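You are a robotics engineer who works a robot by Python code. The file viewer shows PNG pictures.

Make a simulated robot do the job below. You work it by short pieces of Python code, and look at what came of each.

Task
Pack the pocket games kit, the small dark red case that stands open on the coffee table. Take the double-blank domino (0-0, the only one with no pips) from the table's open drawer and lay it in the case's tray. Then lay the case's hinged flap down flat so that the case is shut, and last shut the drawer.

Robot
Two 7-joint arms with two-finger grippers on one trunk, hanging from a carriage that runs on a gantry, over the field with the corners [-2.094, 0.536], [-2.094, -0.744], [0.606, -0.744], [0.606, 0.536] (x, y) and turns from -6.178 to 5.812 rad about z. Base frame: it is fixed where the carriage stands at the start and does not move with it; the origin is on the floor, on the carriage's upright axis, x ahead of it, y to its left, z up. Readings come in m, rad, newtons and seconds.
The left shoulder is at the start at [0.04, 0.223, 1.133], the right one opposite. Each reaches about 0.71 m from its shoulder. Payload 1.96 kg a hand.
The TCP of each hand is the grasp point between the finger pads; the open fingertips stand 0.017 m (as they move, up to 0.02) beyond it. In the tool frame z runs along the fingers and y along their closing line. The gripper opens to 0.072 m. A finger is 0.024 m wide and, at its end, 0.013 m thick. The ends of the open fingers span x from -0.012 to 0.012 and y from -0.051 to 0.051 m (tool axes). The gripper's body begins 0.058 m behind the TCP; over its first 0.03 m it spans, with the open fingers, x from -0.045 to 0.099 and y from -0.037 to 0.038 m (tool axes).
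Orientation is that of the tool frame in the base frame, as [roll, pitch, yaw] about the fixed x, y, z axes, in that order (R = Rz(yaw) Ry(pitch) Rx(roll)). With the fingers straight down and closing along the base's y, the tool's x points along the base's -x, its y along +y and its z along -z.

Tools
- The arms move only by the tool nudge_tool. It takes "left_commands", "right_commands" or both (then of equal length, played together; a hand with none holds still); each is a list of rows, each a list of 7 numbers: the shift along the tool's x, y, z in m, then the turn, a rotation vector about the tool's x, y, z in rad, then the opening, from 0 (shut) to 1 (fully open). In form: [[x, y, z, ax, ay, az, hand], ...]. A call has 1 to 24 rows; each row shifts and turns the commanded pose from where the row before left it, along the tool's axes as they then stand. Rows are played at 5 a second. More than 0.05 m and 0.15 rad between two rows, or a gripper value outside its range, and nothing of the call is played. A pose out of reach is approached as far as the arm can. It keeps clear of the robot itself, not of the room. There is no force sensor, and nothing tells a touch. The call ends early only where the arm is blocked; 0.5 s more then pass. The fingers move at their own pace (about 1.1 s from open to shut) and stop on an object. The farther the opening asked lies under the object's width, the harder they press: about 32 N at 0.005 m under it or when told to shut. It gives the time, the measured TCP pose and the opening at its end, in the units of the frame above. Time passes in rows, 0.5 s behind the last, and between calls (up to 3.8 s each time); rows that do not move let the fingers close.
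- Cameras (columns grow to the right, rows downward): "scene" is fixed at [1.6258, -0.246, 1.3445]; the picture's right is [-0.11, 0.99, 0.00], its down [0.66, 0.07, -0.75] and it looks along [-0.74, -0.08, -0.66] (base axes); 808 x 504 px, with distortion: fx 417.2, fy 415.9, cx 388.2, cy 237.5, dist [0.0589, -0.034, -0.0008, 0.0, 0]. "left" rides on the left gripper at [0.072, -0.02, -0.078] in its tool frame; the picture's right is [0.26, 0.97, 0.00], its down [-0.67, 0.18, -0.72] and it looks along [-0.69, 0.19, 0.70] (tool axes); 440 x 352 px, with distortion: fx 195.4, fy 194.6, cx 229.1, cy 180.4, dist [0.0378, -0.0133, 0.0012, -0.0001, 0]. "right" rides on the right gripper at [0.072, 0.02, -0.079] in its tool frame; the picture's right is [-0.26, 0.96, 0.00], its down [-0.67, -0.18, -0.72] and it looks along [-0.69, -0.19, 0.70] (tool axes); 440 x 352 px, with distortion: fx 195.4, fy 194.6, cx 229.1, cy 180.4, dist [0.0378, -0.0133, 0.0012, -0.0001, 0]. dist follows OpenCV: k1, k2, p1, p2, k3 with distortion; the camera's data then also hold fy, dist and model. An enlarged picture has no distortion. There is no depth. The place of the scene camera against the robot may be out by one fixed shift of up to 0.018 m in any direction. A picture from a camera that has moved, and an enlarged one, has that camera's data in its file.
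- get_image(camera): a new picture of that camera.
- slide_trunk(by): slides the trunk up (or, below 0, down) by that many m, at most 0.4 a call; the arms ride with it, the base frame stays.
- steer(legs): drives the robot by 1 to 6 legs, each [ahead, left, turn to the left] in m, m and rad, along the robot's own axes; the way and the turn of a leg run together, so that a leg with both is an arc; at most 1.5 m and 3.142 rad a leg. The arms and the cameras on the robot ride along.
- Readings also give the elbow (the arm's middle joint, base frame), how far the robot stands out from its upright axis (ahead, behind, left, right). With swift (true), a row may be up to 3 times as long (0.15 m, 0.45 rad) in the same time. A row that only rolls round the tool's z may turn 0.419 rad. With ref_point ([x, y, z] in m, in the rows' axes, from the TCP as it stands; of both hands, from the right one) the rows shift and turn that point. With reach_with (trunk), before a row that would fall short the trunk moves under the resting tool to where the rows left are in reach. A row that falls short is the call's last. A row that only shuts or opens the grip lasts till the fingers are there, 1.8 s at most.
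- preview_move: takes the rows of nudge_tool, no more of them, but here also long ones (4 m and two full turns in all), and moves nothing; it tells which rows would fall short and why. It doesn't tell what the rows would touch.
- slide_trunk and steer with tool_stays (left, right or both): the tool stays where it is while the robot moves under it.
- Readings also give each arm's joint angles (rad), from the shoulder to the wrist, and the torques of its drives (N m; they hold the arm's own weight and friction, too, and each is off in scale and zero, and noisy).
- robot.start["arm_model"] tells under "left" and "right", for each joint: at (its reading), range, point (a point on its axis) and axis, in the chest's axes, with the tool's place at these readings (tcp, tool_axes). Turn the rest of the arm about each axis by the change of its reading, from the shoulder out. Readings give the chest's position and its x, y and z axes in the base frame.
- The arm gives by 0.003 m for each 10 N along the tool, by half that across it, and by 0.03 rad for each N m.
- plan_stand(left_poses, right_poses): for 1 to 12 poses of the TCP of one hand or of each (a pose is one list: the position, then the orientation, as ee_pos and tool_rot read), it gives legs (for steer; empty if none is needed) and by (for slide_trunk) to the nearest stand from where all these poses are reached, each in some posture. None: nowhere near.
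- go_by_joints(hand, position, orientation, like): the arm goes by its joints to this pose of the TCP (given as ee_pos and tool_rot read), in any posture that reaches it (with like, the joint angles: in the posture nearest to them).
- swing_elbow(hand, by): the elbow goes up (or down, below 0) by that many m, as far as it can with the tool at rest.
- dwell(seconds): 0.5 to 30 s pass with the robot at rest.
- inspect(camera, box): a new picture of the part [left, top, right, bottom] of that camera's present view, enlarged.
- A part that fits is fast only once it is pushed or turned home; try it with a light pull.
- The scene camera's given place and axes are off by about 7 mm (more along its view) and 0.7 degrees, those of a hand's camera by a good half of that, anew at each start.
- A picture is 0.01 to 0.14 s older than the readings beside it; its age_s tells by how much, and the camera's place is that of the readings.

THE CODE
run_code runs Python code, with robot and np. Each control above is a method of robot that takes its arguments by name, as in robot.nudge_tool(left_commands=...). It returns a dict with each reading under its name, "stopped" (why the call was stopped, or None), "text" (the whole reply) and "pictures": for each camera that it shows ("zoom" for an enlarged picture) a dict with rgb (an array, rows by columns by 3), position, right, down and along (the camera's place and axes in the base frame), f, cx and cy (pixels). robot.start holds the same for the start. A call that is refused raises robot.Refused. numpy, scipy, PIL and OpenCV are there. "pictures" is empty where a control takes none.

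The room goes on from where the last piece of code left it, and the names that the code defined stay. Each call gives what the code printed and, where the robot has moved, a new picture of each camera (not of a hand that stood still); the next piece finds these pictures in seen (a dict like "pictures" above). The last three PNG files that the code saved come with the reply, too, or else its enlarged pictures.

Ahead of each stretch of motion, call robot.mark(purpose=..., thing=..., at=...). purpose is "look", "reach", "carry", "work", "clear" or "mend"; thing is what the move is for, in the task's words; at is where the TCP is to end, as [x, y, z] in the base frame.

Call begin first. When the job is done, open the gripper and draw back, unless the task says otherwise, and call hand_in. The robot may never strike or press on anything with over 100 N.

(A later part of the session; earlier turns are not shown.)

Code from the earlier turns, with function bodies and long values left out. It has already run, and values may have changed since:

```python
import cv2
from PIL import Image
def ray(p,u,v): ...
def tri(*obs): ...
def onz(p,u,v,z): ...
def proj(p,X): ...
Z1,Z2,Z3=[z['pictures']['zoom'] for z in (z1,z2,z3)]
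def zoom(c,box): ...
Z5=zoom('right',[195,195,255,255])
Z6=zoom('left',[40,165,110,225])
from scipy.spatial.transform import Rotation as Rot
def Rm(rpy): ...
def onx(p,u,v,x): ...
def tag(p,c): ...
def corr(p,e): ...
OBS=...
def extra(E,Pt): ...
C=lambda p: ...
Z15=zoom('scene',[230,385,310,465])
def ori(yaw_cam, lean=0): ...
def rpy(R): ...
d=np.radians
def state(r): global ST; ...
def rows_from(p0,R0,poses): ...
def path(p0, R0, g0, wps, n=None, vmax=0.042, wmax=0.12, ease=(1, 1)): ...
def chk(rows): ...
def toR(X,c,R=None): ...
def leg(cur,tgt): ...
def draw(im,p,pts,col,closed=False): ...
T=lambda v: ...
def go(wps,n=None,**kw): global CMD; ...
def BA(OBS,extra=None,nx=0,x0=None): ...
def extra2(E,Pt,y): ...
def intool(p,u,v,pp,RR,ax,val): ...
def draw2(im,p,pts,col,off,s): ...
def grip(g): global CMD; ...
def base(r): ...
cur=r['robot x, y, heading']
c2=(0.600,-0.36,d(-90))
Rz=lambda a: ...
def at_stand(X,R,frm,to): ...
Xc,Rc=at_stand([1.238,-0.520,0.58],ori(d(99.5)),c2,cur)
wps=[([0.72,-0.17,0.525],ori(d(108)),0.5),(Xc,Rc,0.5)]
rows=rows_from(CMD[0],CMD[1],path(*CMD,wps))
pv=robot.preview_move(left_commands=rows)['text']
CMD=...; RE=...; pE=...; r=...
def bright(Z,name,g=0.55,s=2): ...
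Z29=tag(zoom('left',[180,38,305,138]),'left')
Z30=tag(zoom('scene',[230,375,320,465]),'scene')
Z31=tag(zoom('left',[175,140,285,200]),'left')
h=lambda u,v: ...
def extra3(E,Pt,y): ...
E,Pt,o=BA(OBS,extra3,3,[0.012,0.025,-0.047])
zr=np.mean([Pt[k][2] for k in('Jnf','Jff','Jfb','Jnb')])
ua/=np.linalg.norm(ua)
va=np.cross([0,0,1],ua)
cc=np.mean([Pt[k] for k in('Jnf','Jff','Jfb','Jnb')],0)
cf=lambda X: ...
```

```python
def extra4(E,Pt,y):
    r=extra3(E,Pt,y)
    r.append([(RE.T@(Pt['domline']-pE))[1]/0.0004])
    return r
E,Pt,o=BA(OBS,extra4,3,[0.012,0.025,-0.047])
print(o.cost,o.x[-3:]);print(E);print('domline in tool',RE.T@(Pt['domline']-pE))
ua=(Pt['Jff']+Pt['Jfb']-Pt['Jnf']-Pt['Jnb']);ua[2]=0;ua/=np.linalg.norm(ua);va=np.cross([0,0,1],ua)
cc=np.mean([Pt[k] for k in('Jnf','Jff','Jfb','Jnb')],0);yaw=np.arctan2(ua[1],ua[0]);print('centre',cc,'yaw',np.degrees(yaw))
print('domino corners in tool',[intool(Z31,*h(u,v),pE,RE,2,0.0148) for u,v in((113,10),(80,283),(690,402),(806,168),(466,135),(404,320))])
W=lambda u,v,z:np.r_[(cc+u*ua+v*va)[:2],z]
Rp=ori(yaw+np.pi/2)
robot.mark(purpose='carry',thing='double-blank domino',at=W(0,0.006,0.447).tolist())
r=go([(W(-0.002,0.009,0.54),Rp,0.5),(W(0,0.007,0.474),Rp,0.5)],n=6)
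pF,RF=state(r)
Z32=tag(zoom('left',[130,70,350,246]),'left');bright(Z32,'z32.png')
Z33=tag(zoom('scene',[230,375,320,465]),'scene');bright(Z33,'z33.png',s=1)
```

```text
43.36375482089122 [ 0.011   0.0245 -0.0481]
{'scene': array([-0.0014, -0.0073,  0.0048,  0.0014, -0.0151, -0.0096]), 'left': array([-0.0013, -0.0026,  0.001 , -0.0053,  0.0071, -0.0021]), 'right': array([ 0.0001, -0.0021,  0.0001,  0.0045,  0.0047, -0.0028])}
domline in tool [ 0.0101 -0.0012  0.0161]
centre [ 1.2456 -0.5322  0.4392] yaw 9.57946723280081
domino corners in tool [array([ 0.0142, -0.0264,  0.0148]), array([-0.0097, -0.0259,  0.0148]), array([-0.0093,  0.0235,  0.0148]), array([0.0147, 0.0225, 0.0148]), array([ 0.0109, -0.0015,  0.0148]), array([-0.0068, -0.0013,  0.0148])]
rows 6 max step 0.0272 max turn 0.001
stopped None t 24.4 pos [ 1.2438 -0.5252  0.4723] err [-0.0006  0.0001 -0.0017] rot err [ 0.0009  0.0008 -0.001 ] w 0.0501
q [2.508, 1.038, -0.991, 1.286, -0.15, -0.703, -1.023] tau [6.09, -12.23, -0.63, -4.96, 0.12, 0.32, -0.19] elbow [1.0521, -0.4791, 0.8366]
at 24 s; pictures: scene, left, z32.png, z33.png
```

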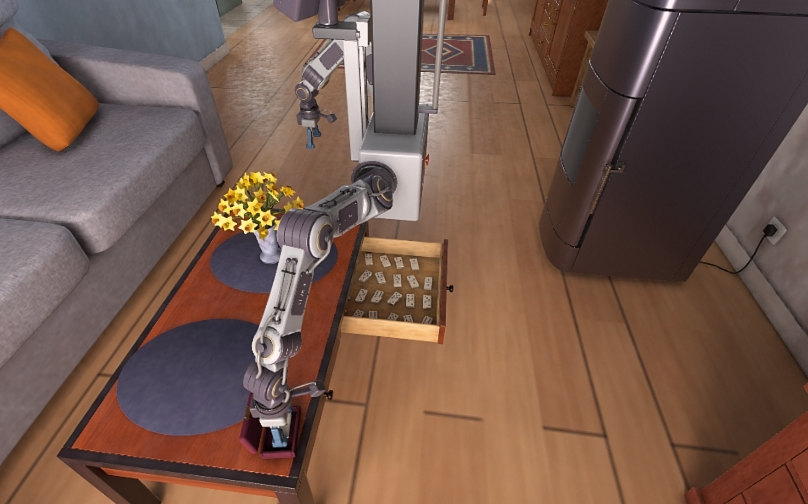

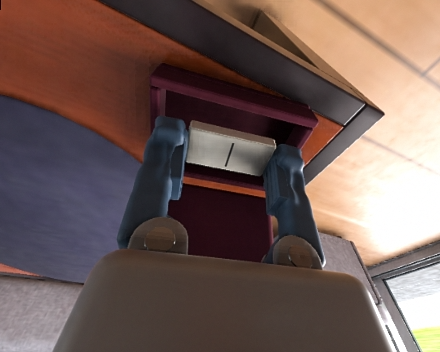

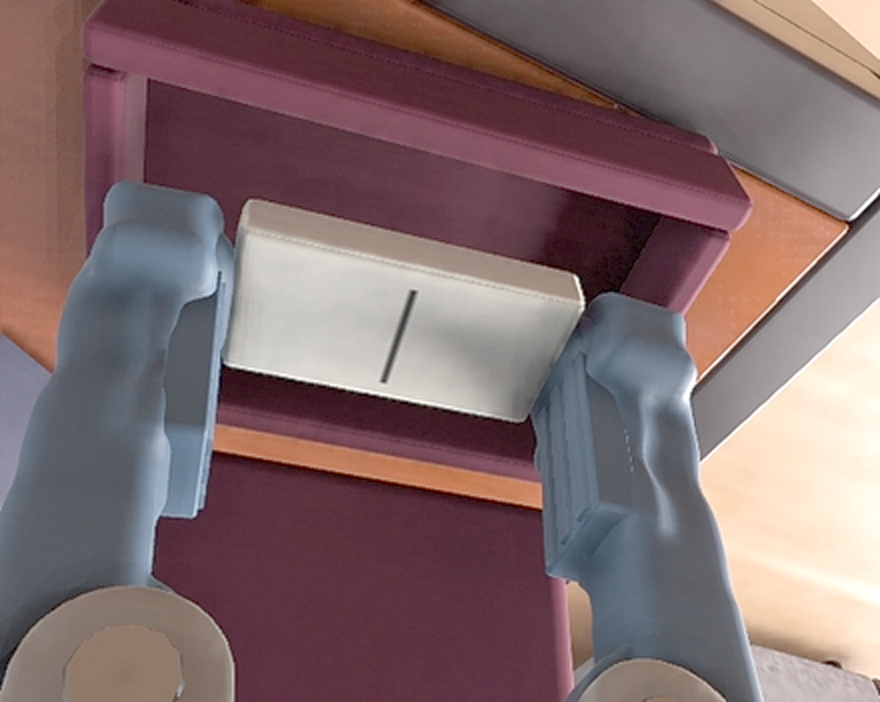

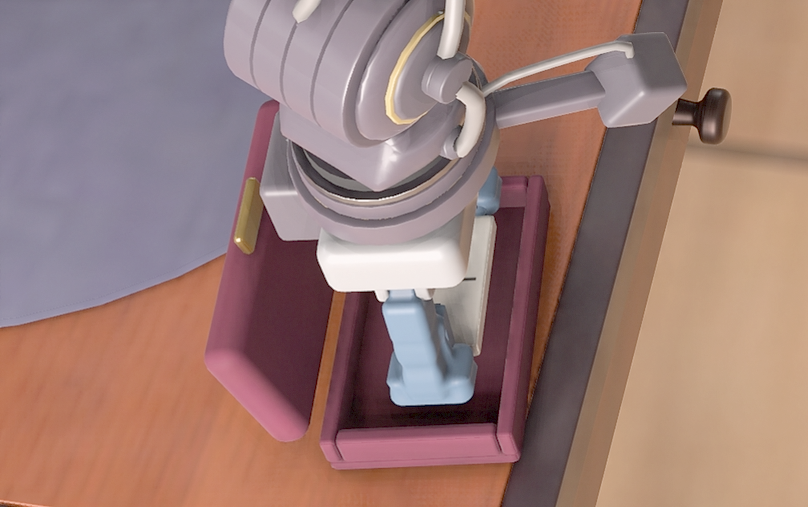

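```python
OBS['Jnf'].append((Z32,*h(107,67)));OBS['Jff'].append((Z32,*h(713,229)))
OBS['domline2']=[(Z32,*h(414,290)),(Z33,476,279)]
def extra5(E,Pt,y):
    r=extra3(E,Pt,y)
    r.append((RE.T@(Pt['domline']-pE)-RF.T@(Pt['domline2']-pF))/0.0005)
    return r
E,Pt,o=BA(OBS,extra5,3,[0.012,0.025,-0.047])
print(o.cost,o.x[-3:]);print(E)
for n in ('Jnf','Jff','Jfb','Jnb','domline','domline2'): print(n,Pt[n],'tool',RF.T@(Pt[n]-pF),[np.round(proj(corr(p,E[p['cam']]),Pt[n])-[u,v],1).tolist() for p,u,v in OBS[n]])
ua=(Pt['Jff']+Pt['Jfb']-Pt['Jnf']-Pt['Jnb']);ua[2]=0;ua/=np.linalg.norm(ua);va=np.cross([0,0,1],ua)
cc=np.mean([Pt[k] for k in('Jnf','Jff','Jfb','Jnb')],0);yaw=np.arctan2(ua[1],ua[0]);print('centre',cc,'yaw',np.degrees(yaw),'TCP in case',cf(pF))
print('finger1 outer',[intool(Z32,*h(u,v),pF,RF,0,0.0125) for u,v in((104,200),(103,222),(88,255))])
print('finger2 outer',[intool(Z32,*h(u,v),pF,RF,0,0.0125) for u,v in((685,322),(688,350),(697,370))])
print('finger1 inner',[intool(Z32,*h(u,v),pF,RF,0,0.0125) for u,v in((222,215),(214,285))],'finger2 inner',[intool(Z32,*h(u,v),pF,RF,0,0.0125) for u,v in((600,296),(590,360))])
print('pad top corners',intool(Z32,*h(196,516),pF,RF,0,0.009),intool(Z32,*h(599,503),pF,RF,0,0.009))
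zr=cc[2]
print('walls in tool',[RF.T@(onz(C(Z32),*h(u,v),zr-0.002)-pF) for u,v in((86,100),(127,100),(690,240),(728,245))])
for zf in (0.422,0.424,0.426): print('floor',zf,[cf(onz(C(Z32),*h(u,v),zf)) for u,v in((147,100),(650,235))])
```

```text
58.92067148321987 [ 0.0091  0.0248 -0.0493]
{'scene': array([-0.004 , -0.0046,  0.0088,  0.0043, -0.0135, -0.0077]), 'left': array([-0.0018, -0.0007,  0.0005, -0.0037,  0.0062, -0.0017]), 'right': array([-0.0001, -0.0019,  0.0004,  0.0042,  0.0037, -0.0025])}
Jnf [ 1.1935 -0.5118  0.443 ] tool [ 0.0215 -0.0474  0.0293] [[-2.6, -0.6], [0.2, -0.0], [1.9, 0.4]]
Jff [ 1.2853 -0.4966  0.4419] tool [0.0213 0.0457 0.0304] [[-1.5, 0.2], [-0.1, -0.9], [6.3, 0.4]]
Jfb [ 1.2954 -0.5531  0.4431] tool [-0.0361  0.0463  0.0292] [[-1.6, 1.0], [1.1, 0.9]]
Jnb [ 1.2033 -0.5685  0.4432] tool [-0.0361 -0.0471  0.0291] [[-2.5, 0.5], [0.7, 2.0]]
domline [ 1.2236 -0.5092  0.5677] tool [ 0.0192 -0.0173 -0.0953] [[0.1, -0.0], [-0.6, -0.1]]
domline2 [ 1.2404 -0.5161  0.4591] tool [ 0.0095 -0.0018  0.0132] [[1.3, -1.5], [-1.4, -1.4]]
centre [ 1.2444 -0.5325  0.4428] yaw 9.441180755155647 TCP in case [0.0006 0.0073 0.4723]
finger1 outer [array([ 0.0125, -0.0439,  0.012 ]), array([ 0.0125, -0.0428,  0.0072]), array([ 0.0125, -0.0427, -0.0001])]
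finger2 outer [array([0.0125, 0.0394, 0.0158]), array([0.0125, 0.0379, 0.0087]), array([0.0125, 0.038 , 0.0043])]
finger1 inner [array([ 0.0125, -0.0295,  0.015 ]), array([ 0.0125, -0.0281, -0.0005])] finger2 inner [array([0.0125, 0.0258, 0.0173]), array([0.0125, 0.0211, 0.0012])]
pad top corners [ 0.009  -0.0244 -0.032 ] [ 0.009   0.0197 -0.0209]
walls in tool [array([ 0.0151, -0.0512,  0.0316]), array([ 0.0166, -0.0457,  0.0316]), array([0.0177, 0.0419, 0.0315]), array([0.0185, 0.0483, 0.0315])]
floor 0.422 [array([-0.046 ,  0.0156,  0.422 ]), array([0.0455, 0.0151, 0.422 ])]
floor 0.424 [array([-0.0457,  0.0166,  0.424 ]), array([0.0445, 0.0161, 0.424 ])]
floor 0.426 [array([-0.0453,  0.0175,  0.426 ]), array([0.0435, 0.017 , 0.426 ])]
at 24 s; pictures: none, as the robot has not moved
```

```python
tgt=CMD[0]-0.0003*ua;tgt[2]=0.4490
r=go([(tgt,Rp,0.5)],n=4)
pG,RG=state(r)
Z34=tag(zoom('left',[130,70,350,246]),'left');bright(Z34,'z34.png')
Z35=tag(zoom('scene',[230,375,320,465]),'scene');bright(Z35,'z35.png',s=1)
```

```text
rows 4 max step 0.0087 max turn 0.0
stopped None t 25.6 pos [ 1.2441 -0.5265  0.4491] err [-0.     -0.0011  0.0001] rot err [ 0.0009  0.0008 -0.001 ] w 0.0501
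q [2.421, 1.096, -0.902, 1.244, -0.133, -0.675, -1.031] tau [5.34, -10.83, -0.01, -4.9, 0.18, 0.34, -0.16] elbow [1.0579, -0.4771, 0.8176]
at 26 s; pictures: scene, left, z34.png, z35.png
```

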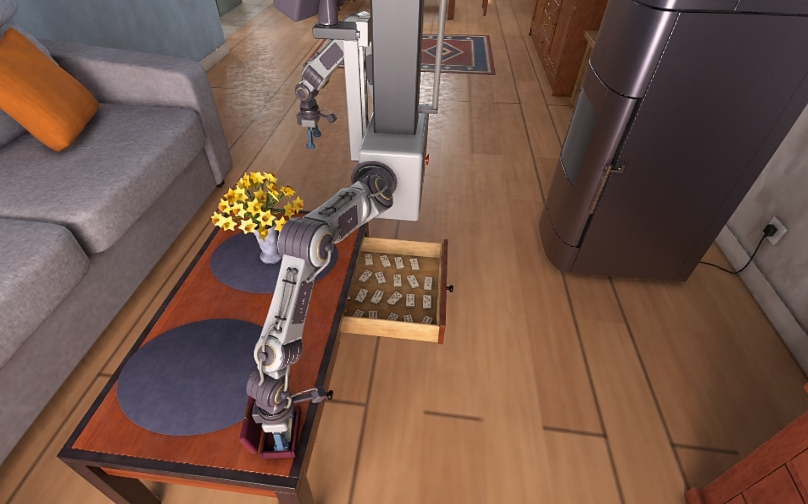

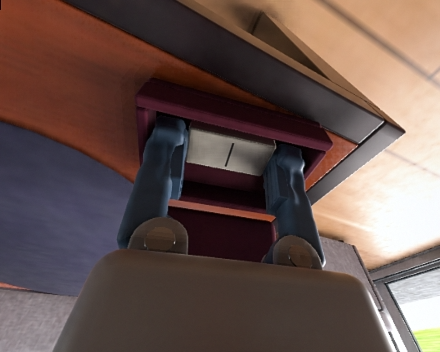

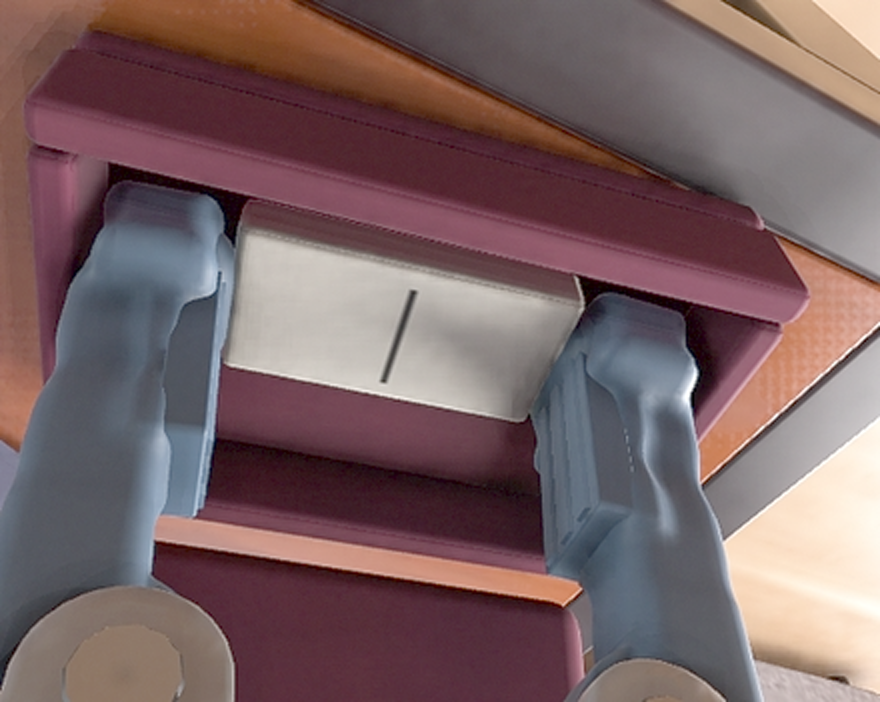

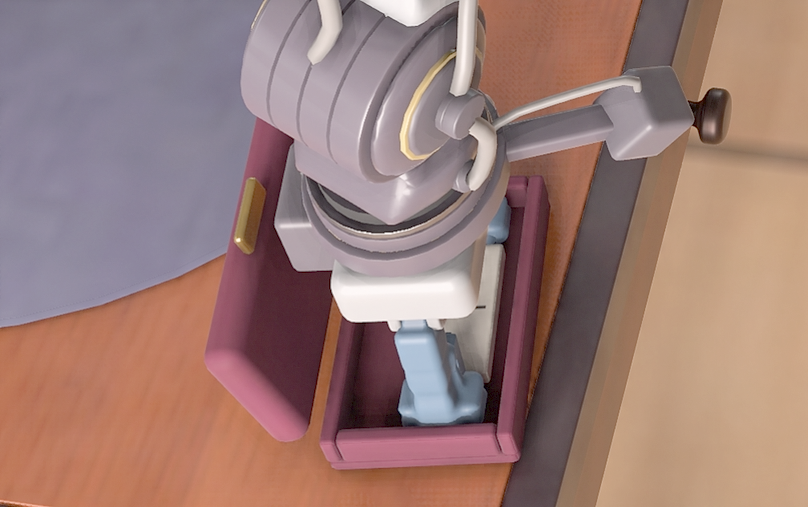

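```python
def onplane(p,u,v,n,val):
    o_,d_=ray(C(p),u,v);return cf(o_+d_*(val-(o_-cc)@n)/(d_@n))
print('back wall foot',[onplane(Z34,*h(u,v),va,-0.029) for u,v in((218,438),(535,497))],'domino bottom ~',pG[2]-0.0225)
print('front wall outer',[onplane(Z34,*h(u,v),va,0.035) for u,v in((80,48),(90,32),(750,208))])
print('joints now',[cf(onz(C(Z34),*h(u,v),cc[2])) for u,v in((55,149),(762,320))])
print('flap far end',[onplane(Z15,u,v,ua,0.048) for u,v in((211,345),(218,360),(243,338),(290,432),(305,435),(328,418))])
print('flap near end',[onplane(Z15,u,v,ua,-0.048) for u,v in((273,55),(290,47),(305,52),(377,140))])
for k in('latch_far','latch_near'):print(k,cf(Pt[k]))
fl={'top near':[(C(Z15),300,52),(C(Z5),362/2,447/2),(C(Z6),183/2,437/2)],
'top far':[(C(Z15),240,342),(C(Z5),447/2,531/2),(C(Z6),312/2,563/2)],
'bot near':[(C(Z15),377,140),(C(Z5),392/2,326/2),(C(Z6),315/2,308/2)],
'bot far':[(C(Z15),326,420),(C(Z5),470/2,418/2),(C(Z6),417/2,442/2)]}
for k,o_ in fl.items(): print(k,cf(tri(*o_)[0]))
print('flap bottom edge from hand',[onplane(Z34,*h(560,603),ua,0.047)])
```

```text
back wall foot [array([-0.0231, -0.029 ,  0.4287]), array([ 0.0383, -0.029 ,  0.4289])] domino bottom ~ 0.4266
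front wall outer [array([-0.0453,  0.035 ,  0.432 ]), array([-0.0455,  0.035 ,  0.427 ]), array([0.0452, 0.035 , 0.4248])]
joints now [array([-0.0452,  0.0279,  0.4428]), array([0.045 , 0.0283, 0.4428])]
flap far end [array([ 0.048 , -0.0604,  0.5084]), array([ 0.048 , -0.0608,  0.4978]), array([ 0.048 , -0.0499,  0.5124]), array([ 0.048 , -0.0505,  0.4432]), array([ 0.048 , -0.0463,  0.4404]), array([ 0.048 , -0.0365,  0.4526])]
flap near end [array([-0.048 , -0.0623,  0.5053]), array([-0.048 , -0.0557,  0.5101]), array([-0.048 , -0.0515,  0.5065]), array([-0.048 , -0.0396,  0.4452])]
latch_far [ 0.0117 -0.0543  0.5217]
latch_near [-0.0102 -0.0545  0.5216]
top near [-0.0445 -0.0519  0.5133]
top far [ 0.0491 -0.0506  0.5108]
bot near [-0.046  -0.0383  0.4484]
bot far [ 0.0471 -0.0382  0.4488]
flap bottom edge from hand [array([ 0.047 , -0.0419,  0.4435])]
at 26 s; pictures: none, as the robot has not moved
```

```python
robot.mark(purpose='clear',thing='double-blank domino',at=W(0,0.004,0.52).tolist())
r=grip(0.0537/0.072)
b=CMD[0].copy();g=CMD[2]
r=go([(b+[0,0,0.022],Rp,g),(b+[0,0,0.07]-0.003*va,Rp,g)],n=5)
Z36=tag(zoom('left',[130,40,350,216]),'left');bright(Z36,'z36.png')
Z37=tag(zoom('scene',[230,375,320,465]),'scene');bright(Z37,'z37.png',s=1)
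```

```text
grip None w 0.0538 pos [ 1.2441 -0.5264  0.4489] tau [5.89, -11.46, -0.39, -5.0, 0.2, 0.24, -0.15]
rows 5 max step 0.0234 max turn 0.0
stopped None t 27.9 pos [ 1.2443 -0.5285  0.5184] err [-0.0003 -0.0002 -0.0006] rot err [-0.0011  0.0004 -0.001 ] w 0.0538
q [2.618, 0.93, -1.105, 1.337, -0.19, -0.773, -0.997] tau [5.79, -12.74, -0.4, -5.67, 0.18, 0.2, -0.18] elbow [1.0385, -0.4813, 0.8616]
at 28 s; pictures: scene, left, z36.png, z37.png
```

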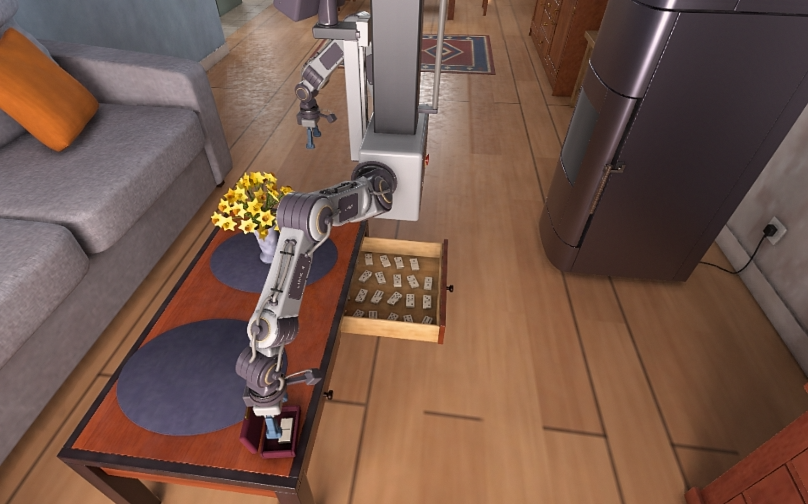

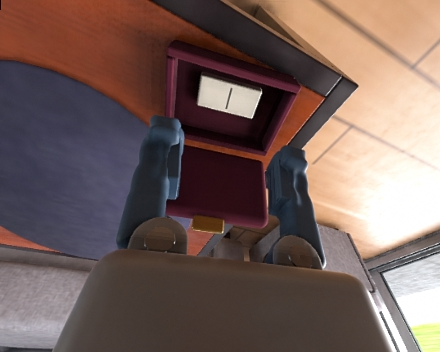

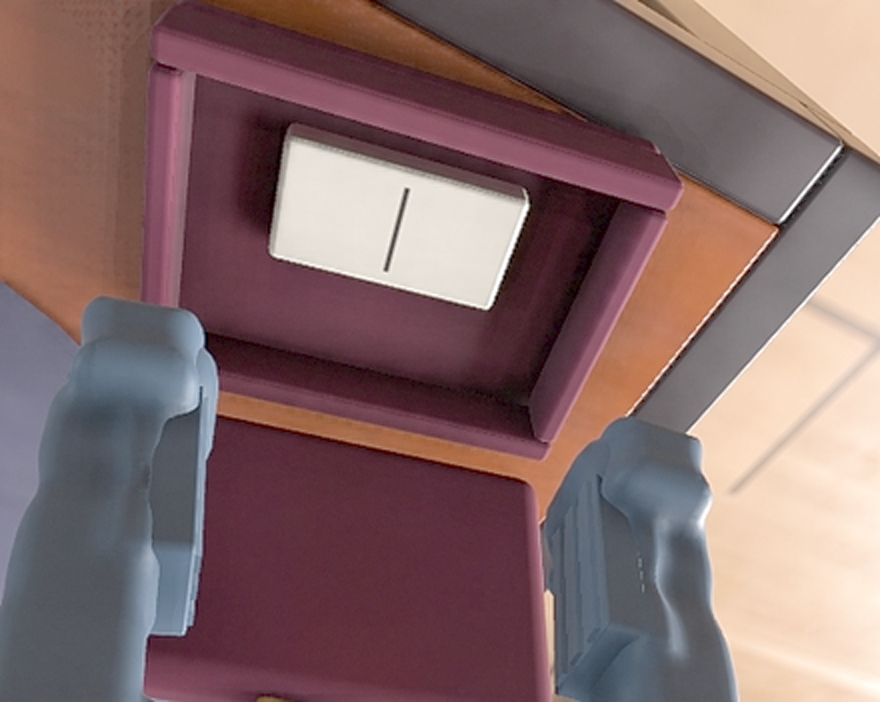

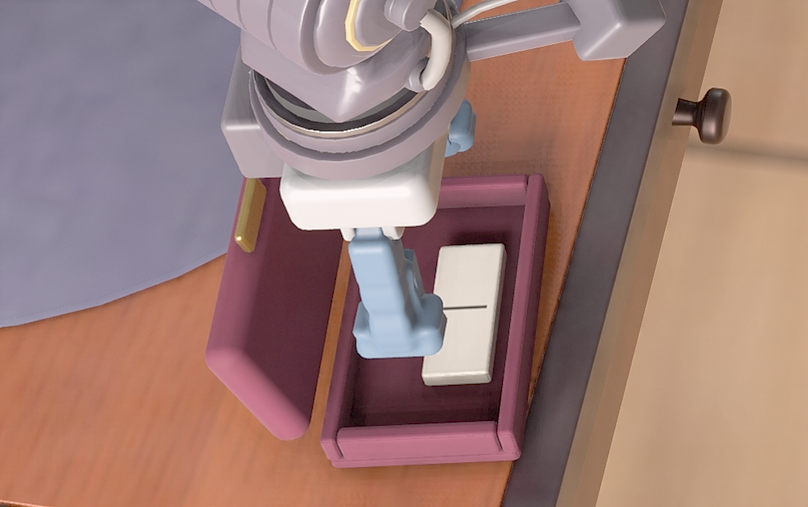

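```python
def arc(al,rho=0.052,t=0.012):
    a=d(al);v=-0.036+rho*np.cos(a)-t*np.sin(a);z=0.441+rho*np.sin(a)+t*np.cos(a)
    return W(0,v-0.013,z+0.018)
gq=0.25
robot.mark(purpose='reach',thing="case's hinged flap",at=W(0,-0.084,0.509).tolist())
wps=[(W(0,-0.012,0.548),Rp,0.6),(W(0,-0.05,0.556),Rp,0.35),(W(0,-0.082,0.545),Rp,gq),(W(0,-0.085,0.509),Rp,gq)]
w2=[(arc(a),Rp,gq) for a in(101,90,78,66)]
ps=path(*CMD,wps,n=8)+w2
pv=robot.preview_move(left_commands=rows_from(CMD[0],CMD[1],ps))['text'];print(pv)
for q in ps: print(cf(q[0]))
if 'every row' in pv:
    r=go(wps,n=8)
    Z38=tag(zoom('scene',[215,365,325,470]),'scene');bright(Z38,'z38.png',s=1)
    if r['stopped'] is None:
        robot.mark(purpose='work',thing="case's hinged flap",at=arc(0).tolist())
        r=go(w2,n=9)
        Z39=tag(zoom('scene',[215,365,325,470]),'scene');bright(Z39,'z39.png',s=1)
```

```text
every row is in reach
[0.0007 0.0018 0.5274]
[ 0.0002 -0.0062  0.5429]
[-0.0002 -0.024   0.5524]
[-0.    -0.049  0.556]
[ 0.     -0.0754  0.5503]
[-0.     -0.0836  0.5363]
[ 0.     -0.0849  0.5185]
[-0.    -0.085  0.509]
[ 0.     -0.0707  0.5078]
[-0.    -0.061  0.511]
[-0.     -0.0499  0.5124]
[ 0.     -0.0388  0.5114]
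rows 8 max step 0.027 max turn 0.0
stopped None t 29.9 pos [ 1.2586 -0.6166  0.5093] err [ 0.0003 -0.0002  0.0003] rot err [ 0.0024 -0.0022  0.    ] w 0.0176
q [2.246, 0.991, -0.681, 0.963, -0.141, -0.953, -0.846] tau [8.15, -9.05, -0.09, -5.35, 0.17, 0.33, -0.13] elbow [1.0405, -0.5155, 0.8136]
rows 9 max step 0.0067 max turn 0.0
stopped None t 32.1 pos [ 1.2501 -0.5711  0.511 ] err [-0.0006 -0.0003 -0.0004] rot err [ 0.0014 -0.0024  0.    ] w 0.0176
q [2.454, 0.955, -0.916, 1.192, -0.18, -0.834, -0.908] tau [7.4, -11.88, -0.61, -5.28, 0.19, 0.15, -0.21] elbow [1.0418, -0.5007, 0.8455]
at 32 s; pictures: scene, left, z38.png, z39.png
```

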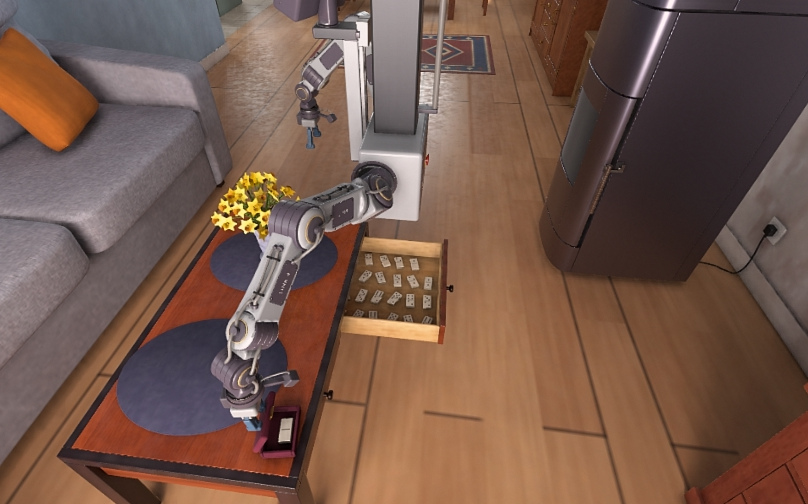

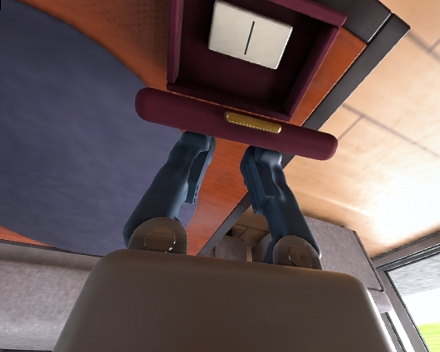

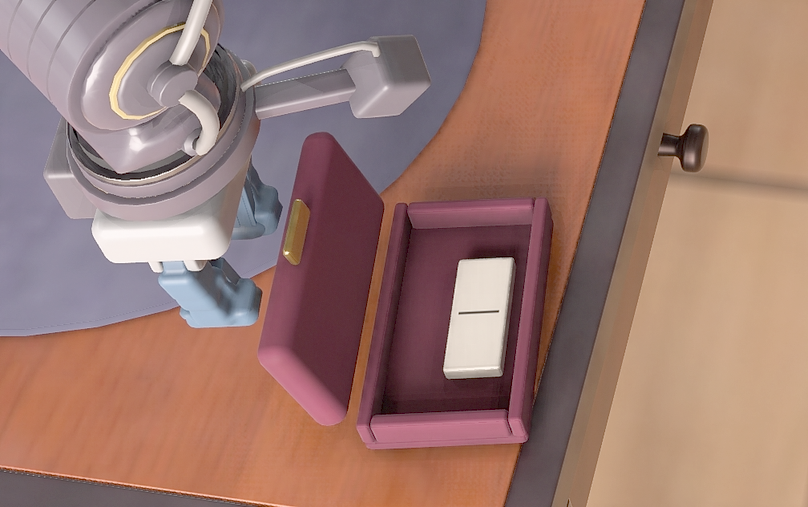

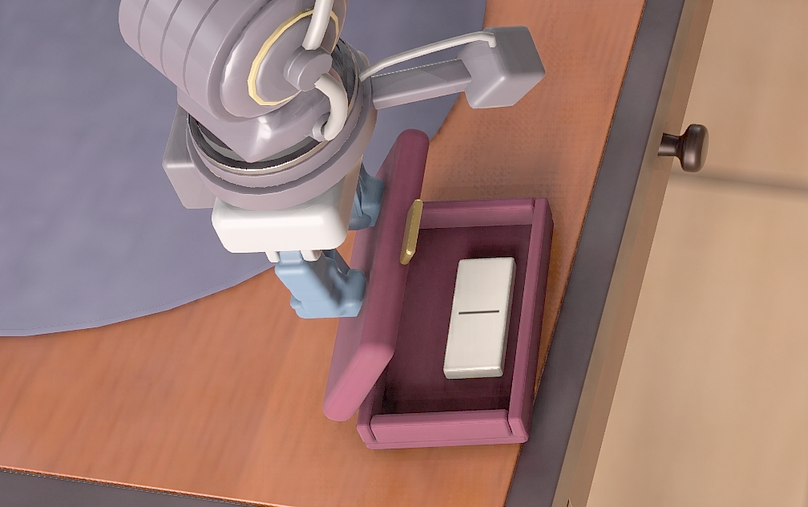

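```python
pH,RH=state(r)
Z40=tag(zoom('left',[125,50,345,190]),'left');bright(Z40,'z40.png')
print('flap far end now',[onplane(Z39,u,v,ua,0.048) for u,v in((324,410),(335,420),(348,416),(382,372),(386,362),(362,345),(340,372))])
print('flap far end before',[onplane(Z38,u,v,ua,0.048) for u,v in((258,352),(264,365),(282,347),(322,423),(332,426),(349,414))])
print('latch now',onplane(Z39,406,262,ua,0.0115),'before',onplane(Z38,290,261,ua,0.0115))
print('tray far corners',[onplane(Z39,u,v,ua,0.049) for u,v in((357,425),(363,442),(367,449),(528,437),(526,443),(440,410))])
```

```text
flap far end now [array([ 0.048 , -0.0446,  0.4583]), array([ 0.048 , -0.0422,  0.448 ]), array([ 0.048 , -0.0361,  0.4514]), array([ 0.048 , -0.014 ,  0.4924]), array([ 0.048 , -0.0106,  0.5015]), array([ 0.048 , -0.017 ,  0.5177]), array([ 0.048 , -0.0306,  0.4939])]
flap far end before [array([ 0.048 , -0.0587,  0.515 ]), array([ 0.048 , -0.0591,  0.503 ]), array([ 0.048 , -0.0484,  0.5186]), array([ 0.048 , -0.0482,  0.4455]), array([ 0.048 , -0.0447,  0.4421]), array([ 0.048 , -0.0353,  0.4534])]
latch now [ 0.0115 -0.0071  0.5108] before [ 0.0115 -0.0537  0.5154]
tray far corners [array([ 0.049 , -0.0335,  0.4446]), array([ 0.049 , -0.0345,  0.4271]), array([ 0.049 , -0.0343,  0.4196]), array([0.049 , 0.0354, 0.4255]), array([0.049 , 0.0337, 0.4193]), array([0.049 , 0.0033, 0.4562])]
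at 32 s; pictures: z40.png
```

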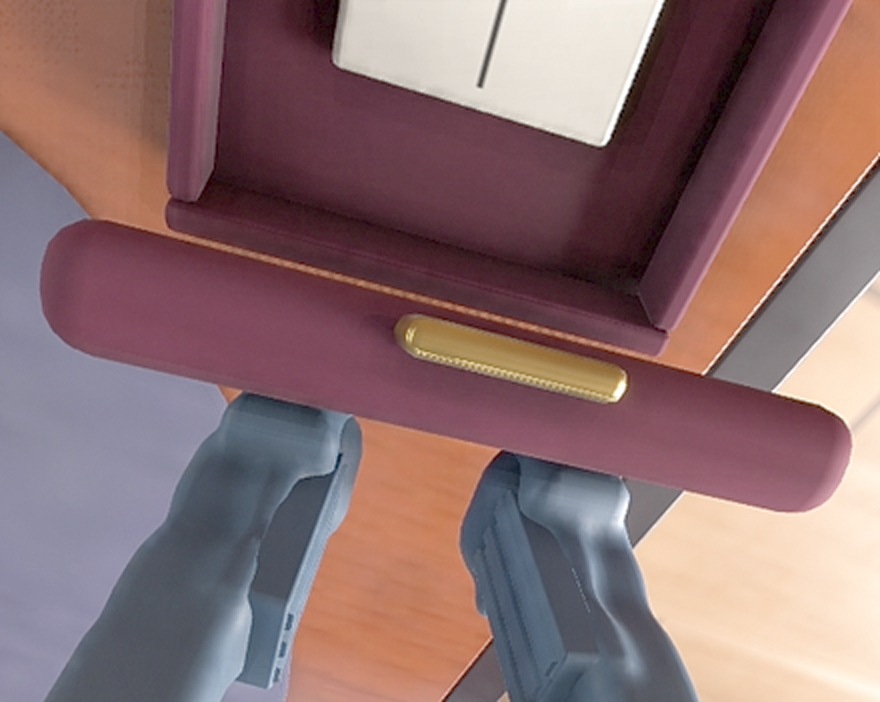

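```python
w3=[(arc(a)+[0,0,dz],Rp,gq) for a,dz in((54,0),(42,0.0005),(30,0.001),(18,0.0015),(8,0.002),(0,0.002))]
r=go(w3,n=11)
pI,RI=state(r)
Z41=tag(zoom('scene',[215,365,325,470]),'scene');bright(Z41,'z41.png',s=1)
Z42=tag(zoom('left',[125,50,345,226]),'left');bright(Z42,'z42.png')
```

```text
rows 11 max step 0.0067 max turn 0.0
stopped None t 34.6 pos [ 1.2432 -0.5333  0.4789] err [-0.0007 -0.0037  0.0059] rot err [ 0.0013 -0.0014  0.    ] w 0.0173
q [2.473, 1.009, -1.002, 1.288, -0.218, -0.709, -0.965] tau [3.22, -4.76, -0.81, -3.08, 0.73, 1.41, -0.19] elbow [1.0466, -0.4885, 0.8387]
at 35 s; pictures: scene, left, z41.png, z42.png
```

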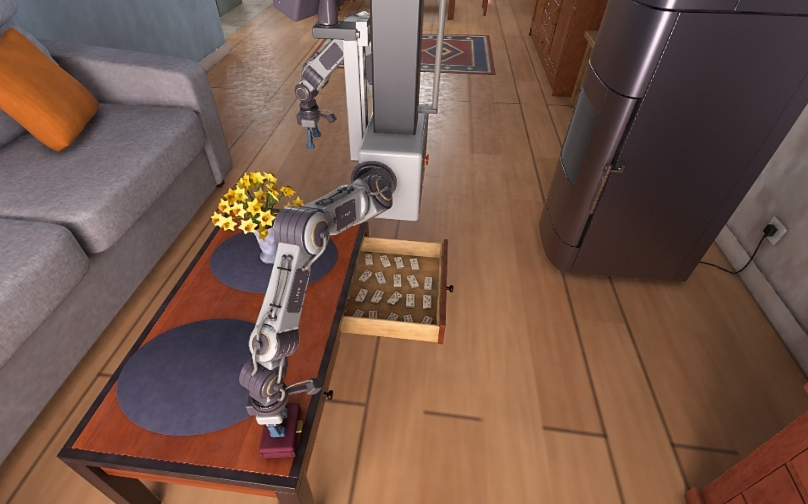

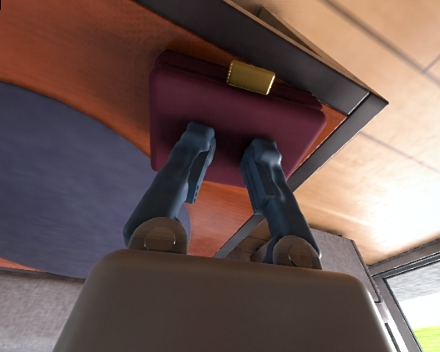

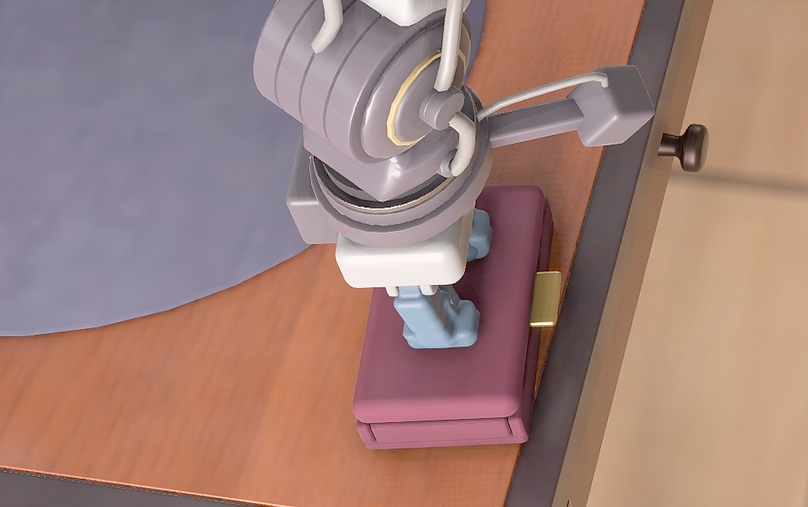

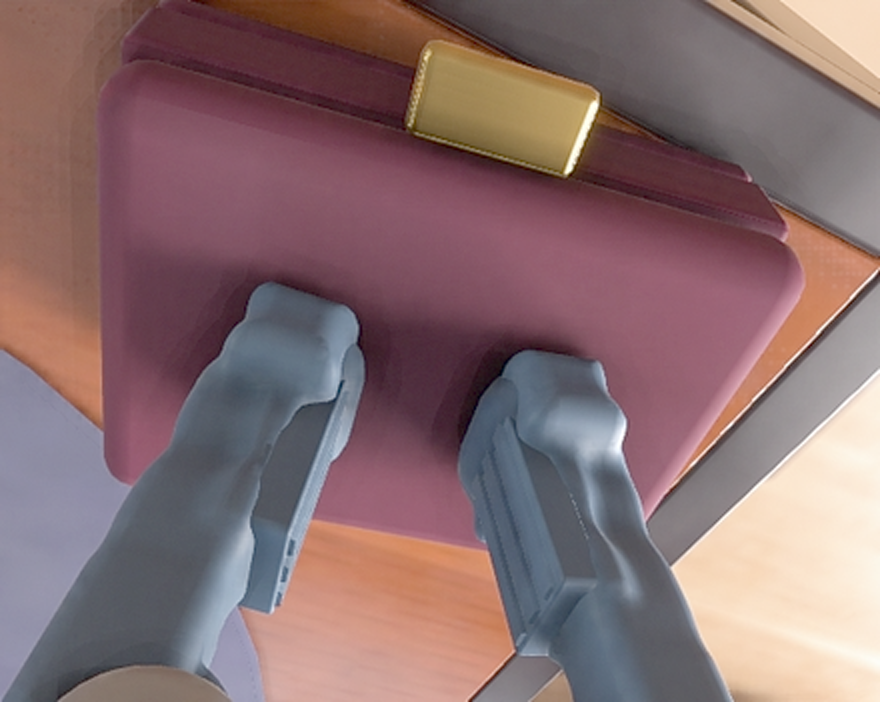

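```python
Z43=tag(zoom('scene',[295,310,365,420]),'scene');bright(Z43,'z43.png',s=1)
Z44=tag(zoom('scene',[425,225,475,355]),'scene');bright(Z44,'z44.png',s=1)
print('knob',Pt['knob'],'ftn_out',Pt['ftn_out'],'ftn_in',Pt['ftn_in'],'fbn',Pt['fbn_out'],'front top far',Pt['front top far'],'tab',Pt['tabcorner_near'])
zk=Pt['knob'][2]
print('knob2 face/base',onz(C(Z15),804,67,zk),onz(C(Z15),740,62,zk),'knob1 face',onz(C(Z1),611,247,zk),onz(C(Z1),585,246,zk))
print('front far out',onz(C(Z1),579,394,Pt['ftn_out'][2]))
cur=r['robot x, y, heading'];print(cur)
c3=(0.35,0.04,d(-90))
Rd=ori(d(90),d(50))
def emu(X,R): return at_stand(X,R,c3,cur)
seq=[(np.array(CMD[0])+[0,0,0.07],Rp),emu([0.88,-0.11,0.46],ori(d(94),d(25))),emu([0.77,-0.13,0.36],Rd),emu([0.77,-0.30,0.36],Rd),emu([0.77,-0.475,0.36],Rd),emu([0.77,-0.37,0.44],Rd)]
print(robot.preview_move(left_commands=rows_from(CMD[0],CMD[1],[(a,b,gq) for a,b in seq]))['text'])
```

```text
knob [ 0.7058 -0.1682  0.3391] ftn_out [ 0.5208 -0.1872  0.384 ] ftn_in [ 0.5209 -0.2014  0.3832] fbn [ 0.5202 -0.187   0.2991] front top far [ 0.8901 -0.1948  0.3829] tab [ 0.4684 -0.4735  0.4167]
knob2 face/base [ 1.1042 -0.4604  0.3391] [ 1.1054 -0.4861  0.3391] knob1 face [ 0.705  -0.1629  0.3391] [ 0.7066 -0.184   0.3391]
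front far out [ 0.89   -0.1879  0.384 ]
[0.5885, -0.3624, -1.571]
left hand would fall short: row 5, 6 (row 5: joint 1 at its end (1 is at the shoulder); short by 0.097 m and 0.0 rad; another posture of the arm reaches the last pose; with reach_with the robot looks for a place from which the rows are in reach)
at 35 s; pictures: scene, z43.png, z44.png
```

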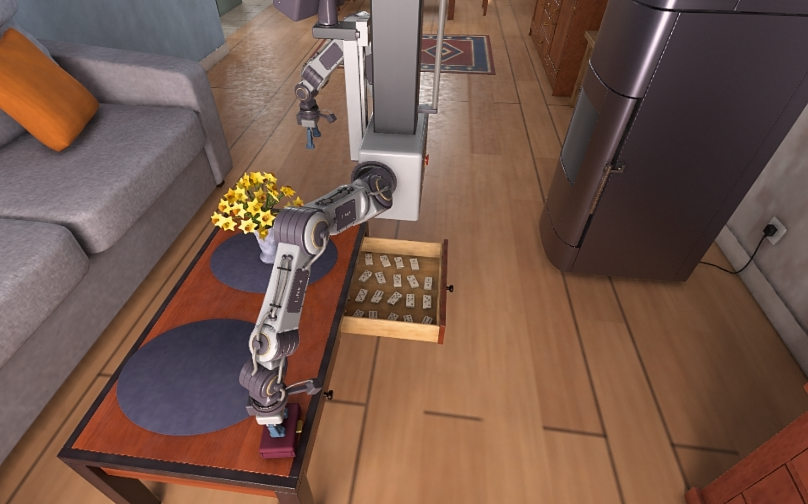

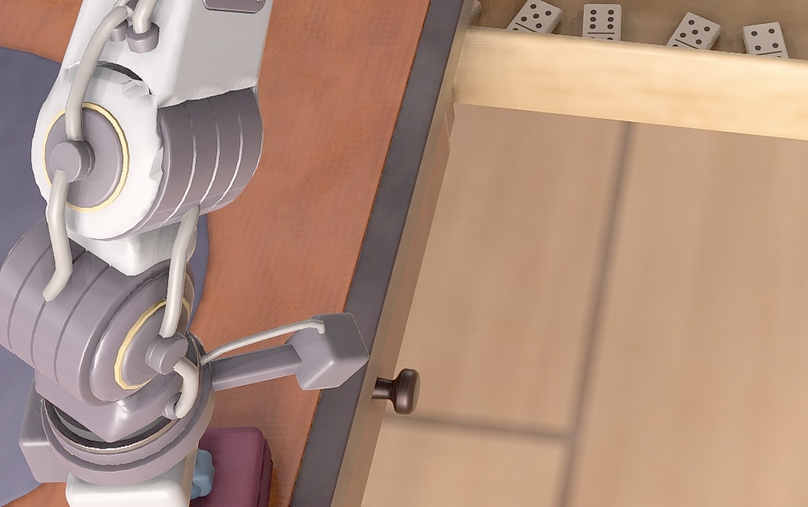

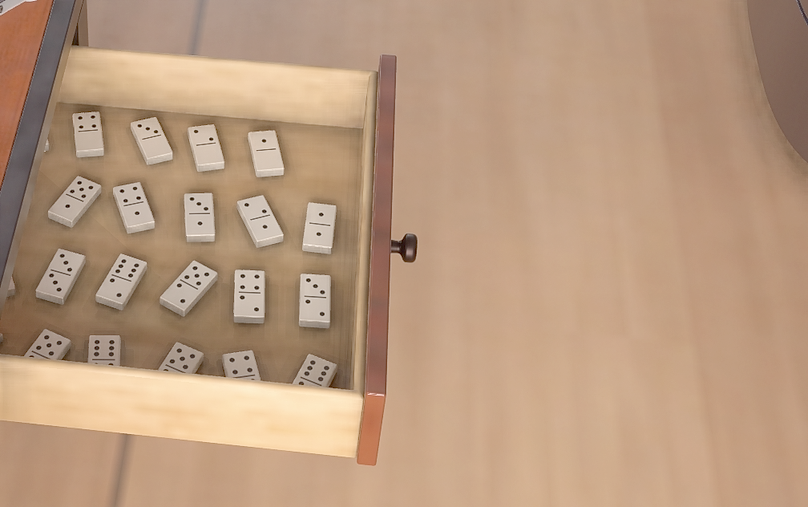

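```python
def tryit(c3_,lean,xp=0.77,z=0.36,verbose=False):
    Rd=ori(d(90),d(lean))
    emu=lambda X,R: at_stand(X,R,c3_,cur)
    up=np.array(CMD[0])+[0,0,0.07]
    st,_=at_stand(up,Rp,cur,c3_)
    mid=(st+np.array([xp,-0.125,z]))/2+[0,0.01,0.01]
    seq=[(up,Rp),emu(mid,ori(d(94),d(lean/2))),emu([xp,-0.13,z],Rd),emu([xp,-0.25,z],Rd),emu([xp,-0.37,z],Rd),emu([xp,-0.47,z],Rd),emu([xp,-0.37,z+0.08],Rd)]
    t=robot.preview_move(left_commands=rows_from(CMD[0],CMD[1],[(a,b,gq) for a,b in seq]))['text']
    print(c3_[:2],round(np.degrees(c3_[2])),lean,xp,np.round(st,3),t[:130])
for c in((0.35,0.04),(0.45,0.08),(0.42,0.0),(0.30,0.0),(0.5,0.1),(0.40,0.08)):
    for lean in(30,45):
        tryit((c[0],c[1],d(-90)),lean)
```

```text
(0.35, 0.04) -90 30 0.77 [ 1.005 -0.127  0.543] every row is in reach
(0.35, 0.04) -90 45 0.77 [ 1.005 -0.127  0.543] every row is in reach
(0.45, 0.08) -90 30 0.77 [ 1.105 -0.087  0.543] every row is in reach
(0.45, 0.08) -90 45 0.77 [ 1.105 -0.087  0.543] every row is in reach
(0.42, 0.0) -90 30 0.77 [ 1.075 -0.167  0.543] every row is in reach
(0.42, 0.0) -90 45 0.77 [ 1.075 -0.167  0.543] left hand would fall short: row 6, 7 (row 6: joint 1, 2 at its end (1 is at the shoulder); short by 0.058 m and 0.0 rad; another p
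(0.3, 0.0) -90 30 0.77 [ 0.955 -0.167  0.543] every row is in reach
(0.3, 0.0) -90 45 0.77 [ 0.955 -0.167  0.543] left hand would fall short: row 6, 7 (row 6: joint 1 at its end (1 is at the shoulder); short by 0.069 m and 0.0 rad; another post
(0.5, 0.1) -90 30 0.77 [ 1.155 -0.067  0.543] every row is in reach
(0.5, 0.1) -90 45 0.77 [ 1.155 -0.067  0.543] every row is in reach
(0.4, 0.08) -90 30 0.77 [ 1.055 -0.087  0.543] every row is in reach
(0.4, 0.08) -90 45 0.77 [ 1.055 -0.087  0.543] every row is in reach
at 35 s; pictures: scene
```

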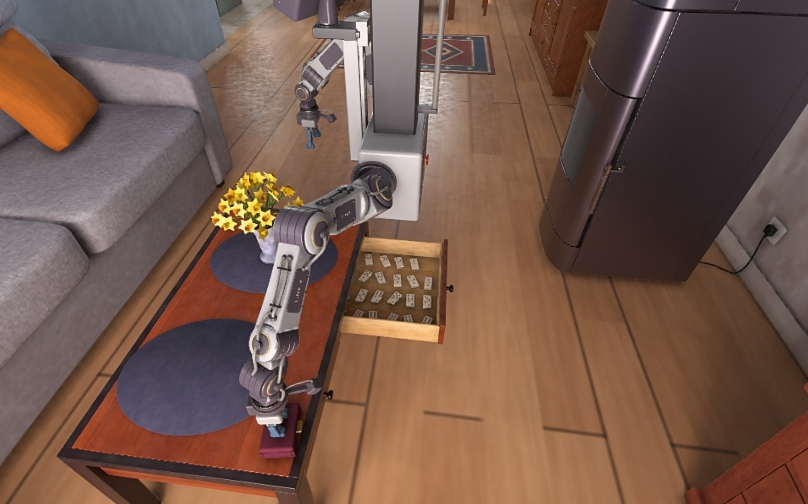

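```python
up=np.array(CMD[0])+[-0.004,0,0.065]
robot.mark(purpose='clear',thing='pocket games kit case',at=up.tolist())
r=go([(np.array(CMD[0])+[0,0,0.02],Rp,gq),(up,Rp,gq)],n=4)
Z45=tag(zoom('left',[150,30,330,174]),'left');bright(Z45,'z45.png')
c3=(0.45,0.08,d(-90))
robot.mark(purpose='reach',thing="table's open drawer",at=[0.77,-0.15,0.36])
r=robot.steer(legs=[leg(r['robot x, y, heading'],c3)]);print(r['text'])
pJ,RJ=state(r);CMD=(pJ,RJ,gq)
Z46=tag(zoom('scene',[235,385,325,470]),'scene');bright(Z46,'z46.png',s=1)
```

```text
rows 4 max step 0.0226 max turn 0.0
stopped None t 35.9 pos [ 1.2407 -0.5294  0.5382] err [0.0008 0.0002 0.0002] rot err [ 0.0027 -0.0042  0.    ] w 0.0176
q [2.66, 0.869, -1.143, 1.382, -0.199, -0.792, -0.988] tau [5.04, -11.88, -0.13, -5.64, 0.21, 0.19, -0.16] elbow [1.0319, -0.483, 0.8805]
time_s: 38.8
left_ee_pos: [1.1038, -0.087, 0.539]
left_tool_rot: [3.139, -0.001, 1.738]
left_gripper_width: 0.0176
left_joint angles: [2.662, 0.866, -1.145, 1.386, -0.199, -0.792, -0.988]
left_joint torques: [5.26, -12.4, -0.48, -5.5, 0.33, 0.14, -0.16]
left_elbow: [0.8911, -0.0382, 0.8818]
right_ee_pos: [0.1623, -0.2497, 0.6205]
right_tool_rot: [3.141, 0.003, 1.571]
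right_gripper_width: 0.0721
right_joint angles: [2.841, 0.152, -0.161, 2.152, 0.122, -0.663, -0.274]
right_joint torques: [8.38, -3.06, 0.64, -3.91, 0.08, -0.15, 0.0]
right_elbow: [0.1891, -0.0584, 0.9912]
trunk travel left (down, up): [-0.076, 0.764]
robot x, y, heading: [0.4546, 0.081, -1.572]
stands out: [0.378, 0.094, 0.695, 0.345]
chest position: [0.4571, 0.0815, 0.7531]
chest axes: [[-0.0003, -1.0, 0.0012], [1.0, -0.0003, 0.0005], [-0.0005, 0.0012, 1.0]]
at 39 s; pictures: scene, right, left, z45.png, z46.png
```

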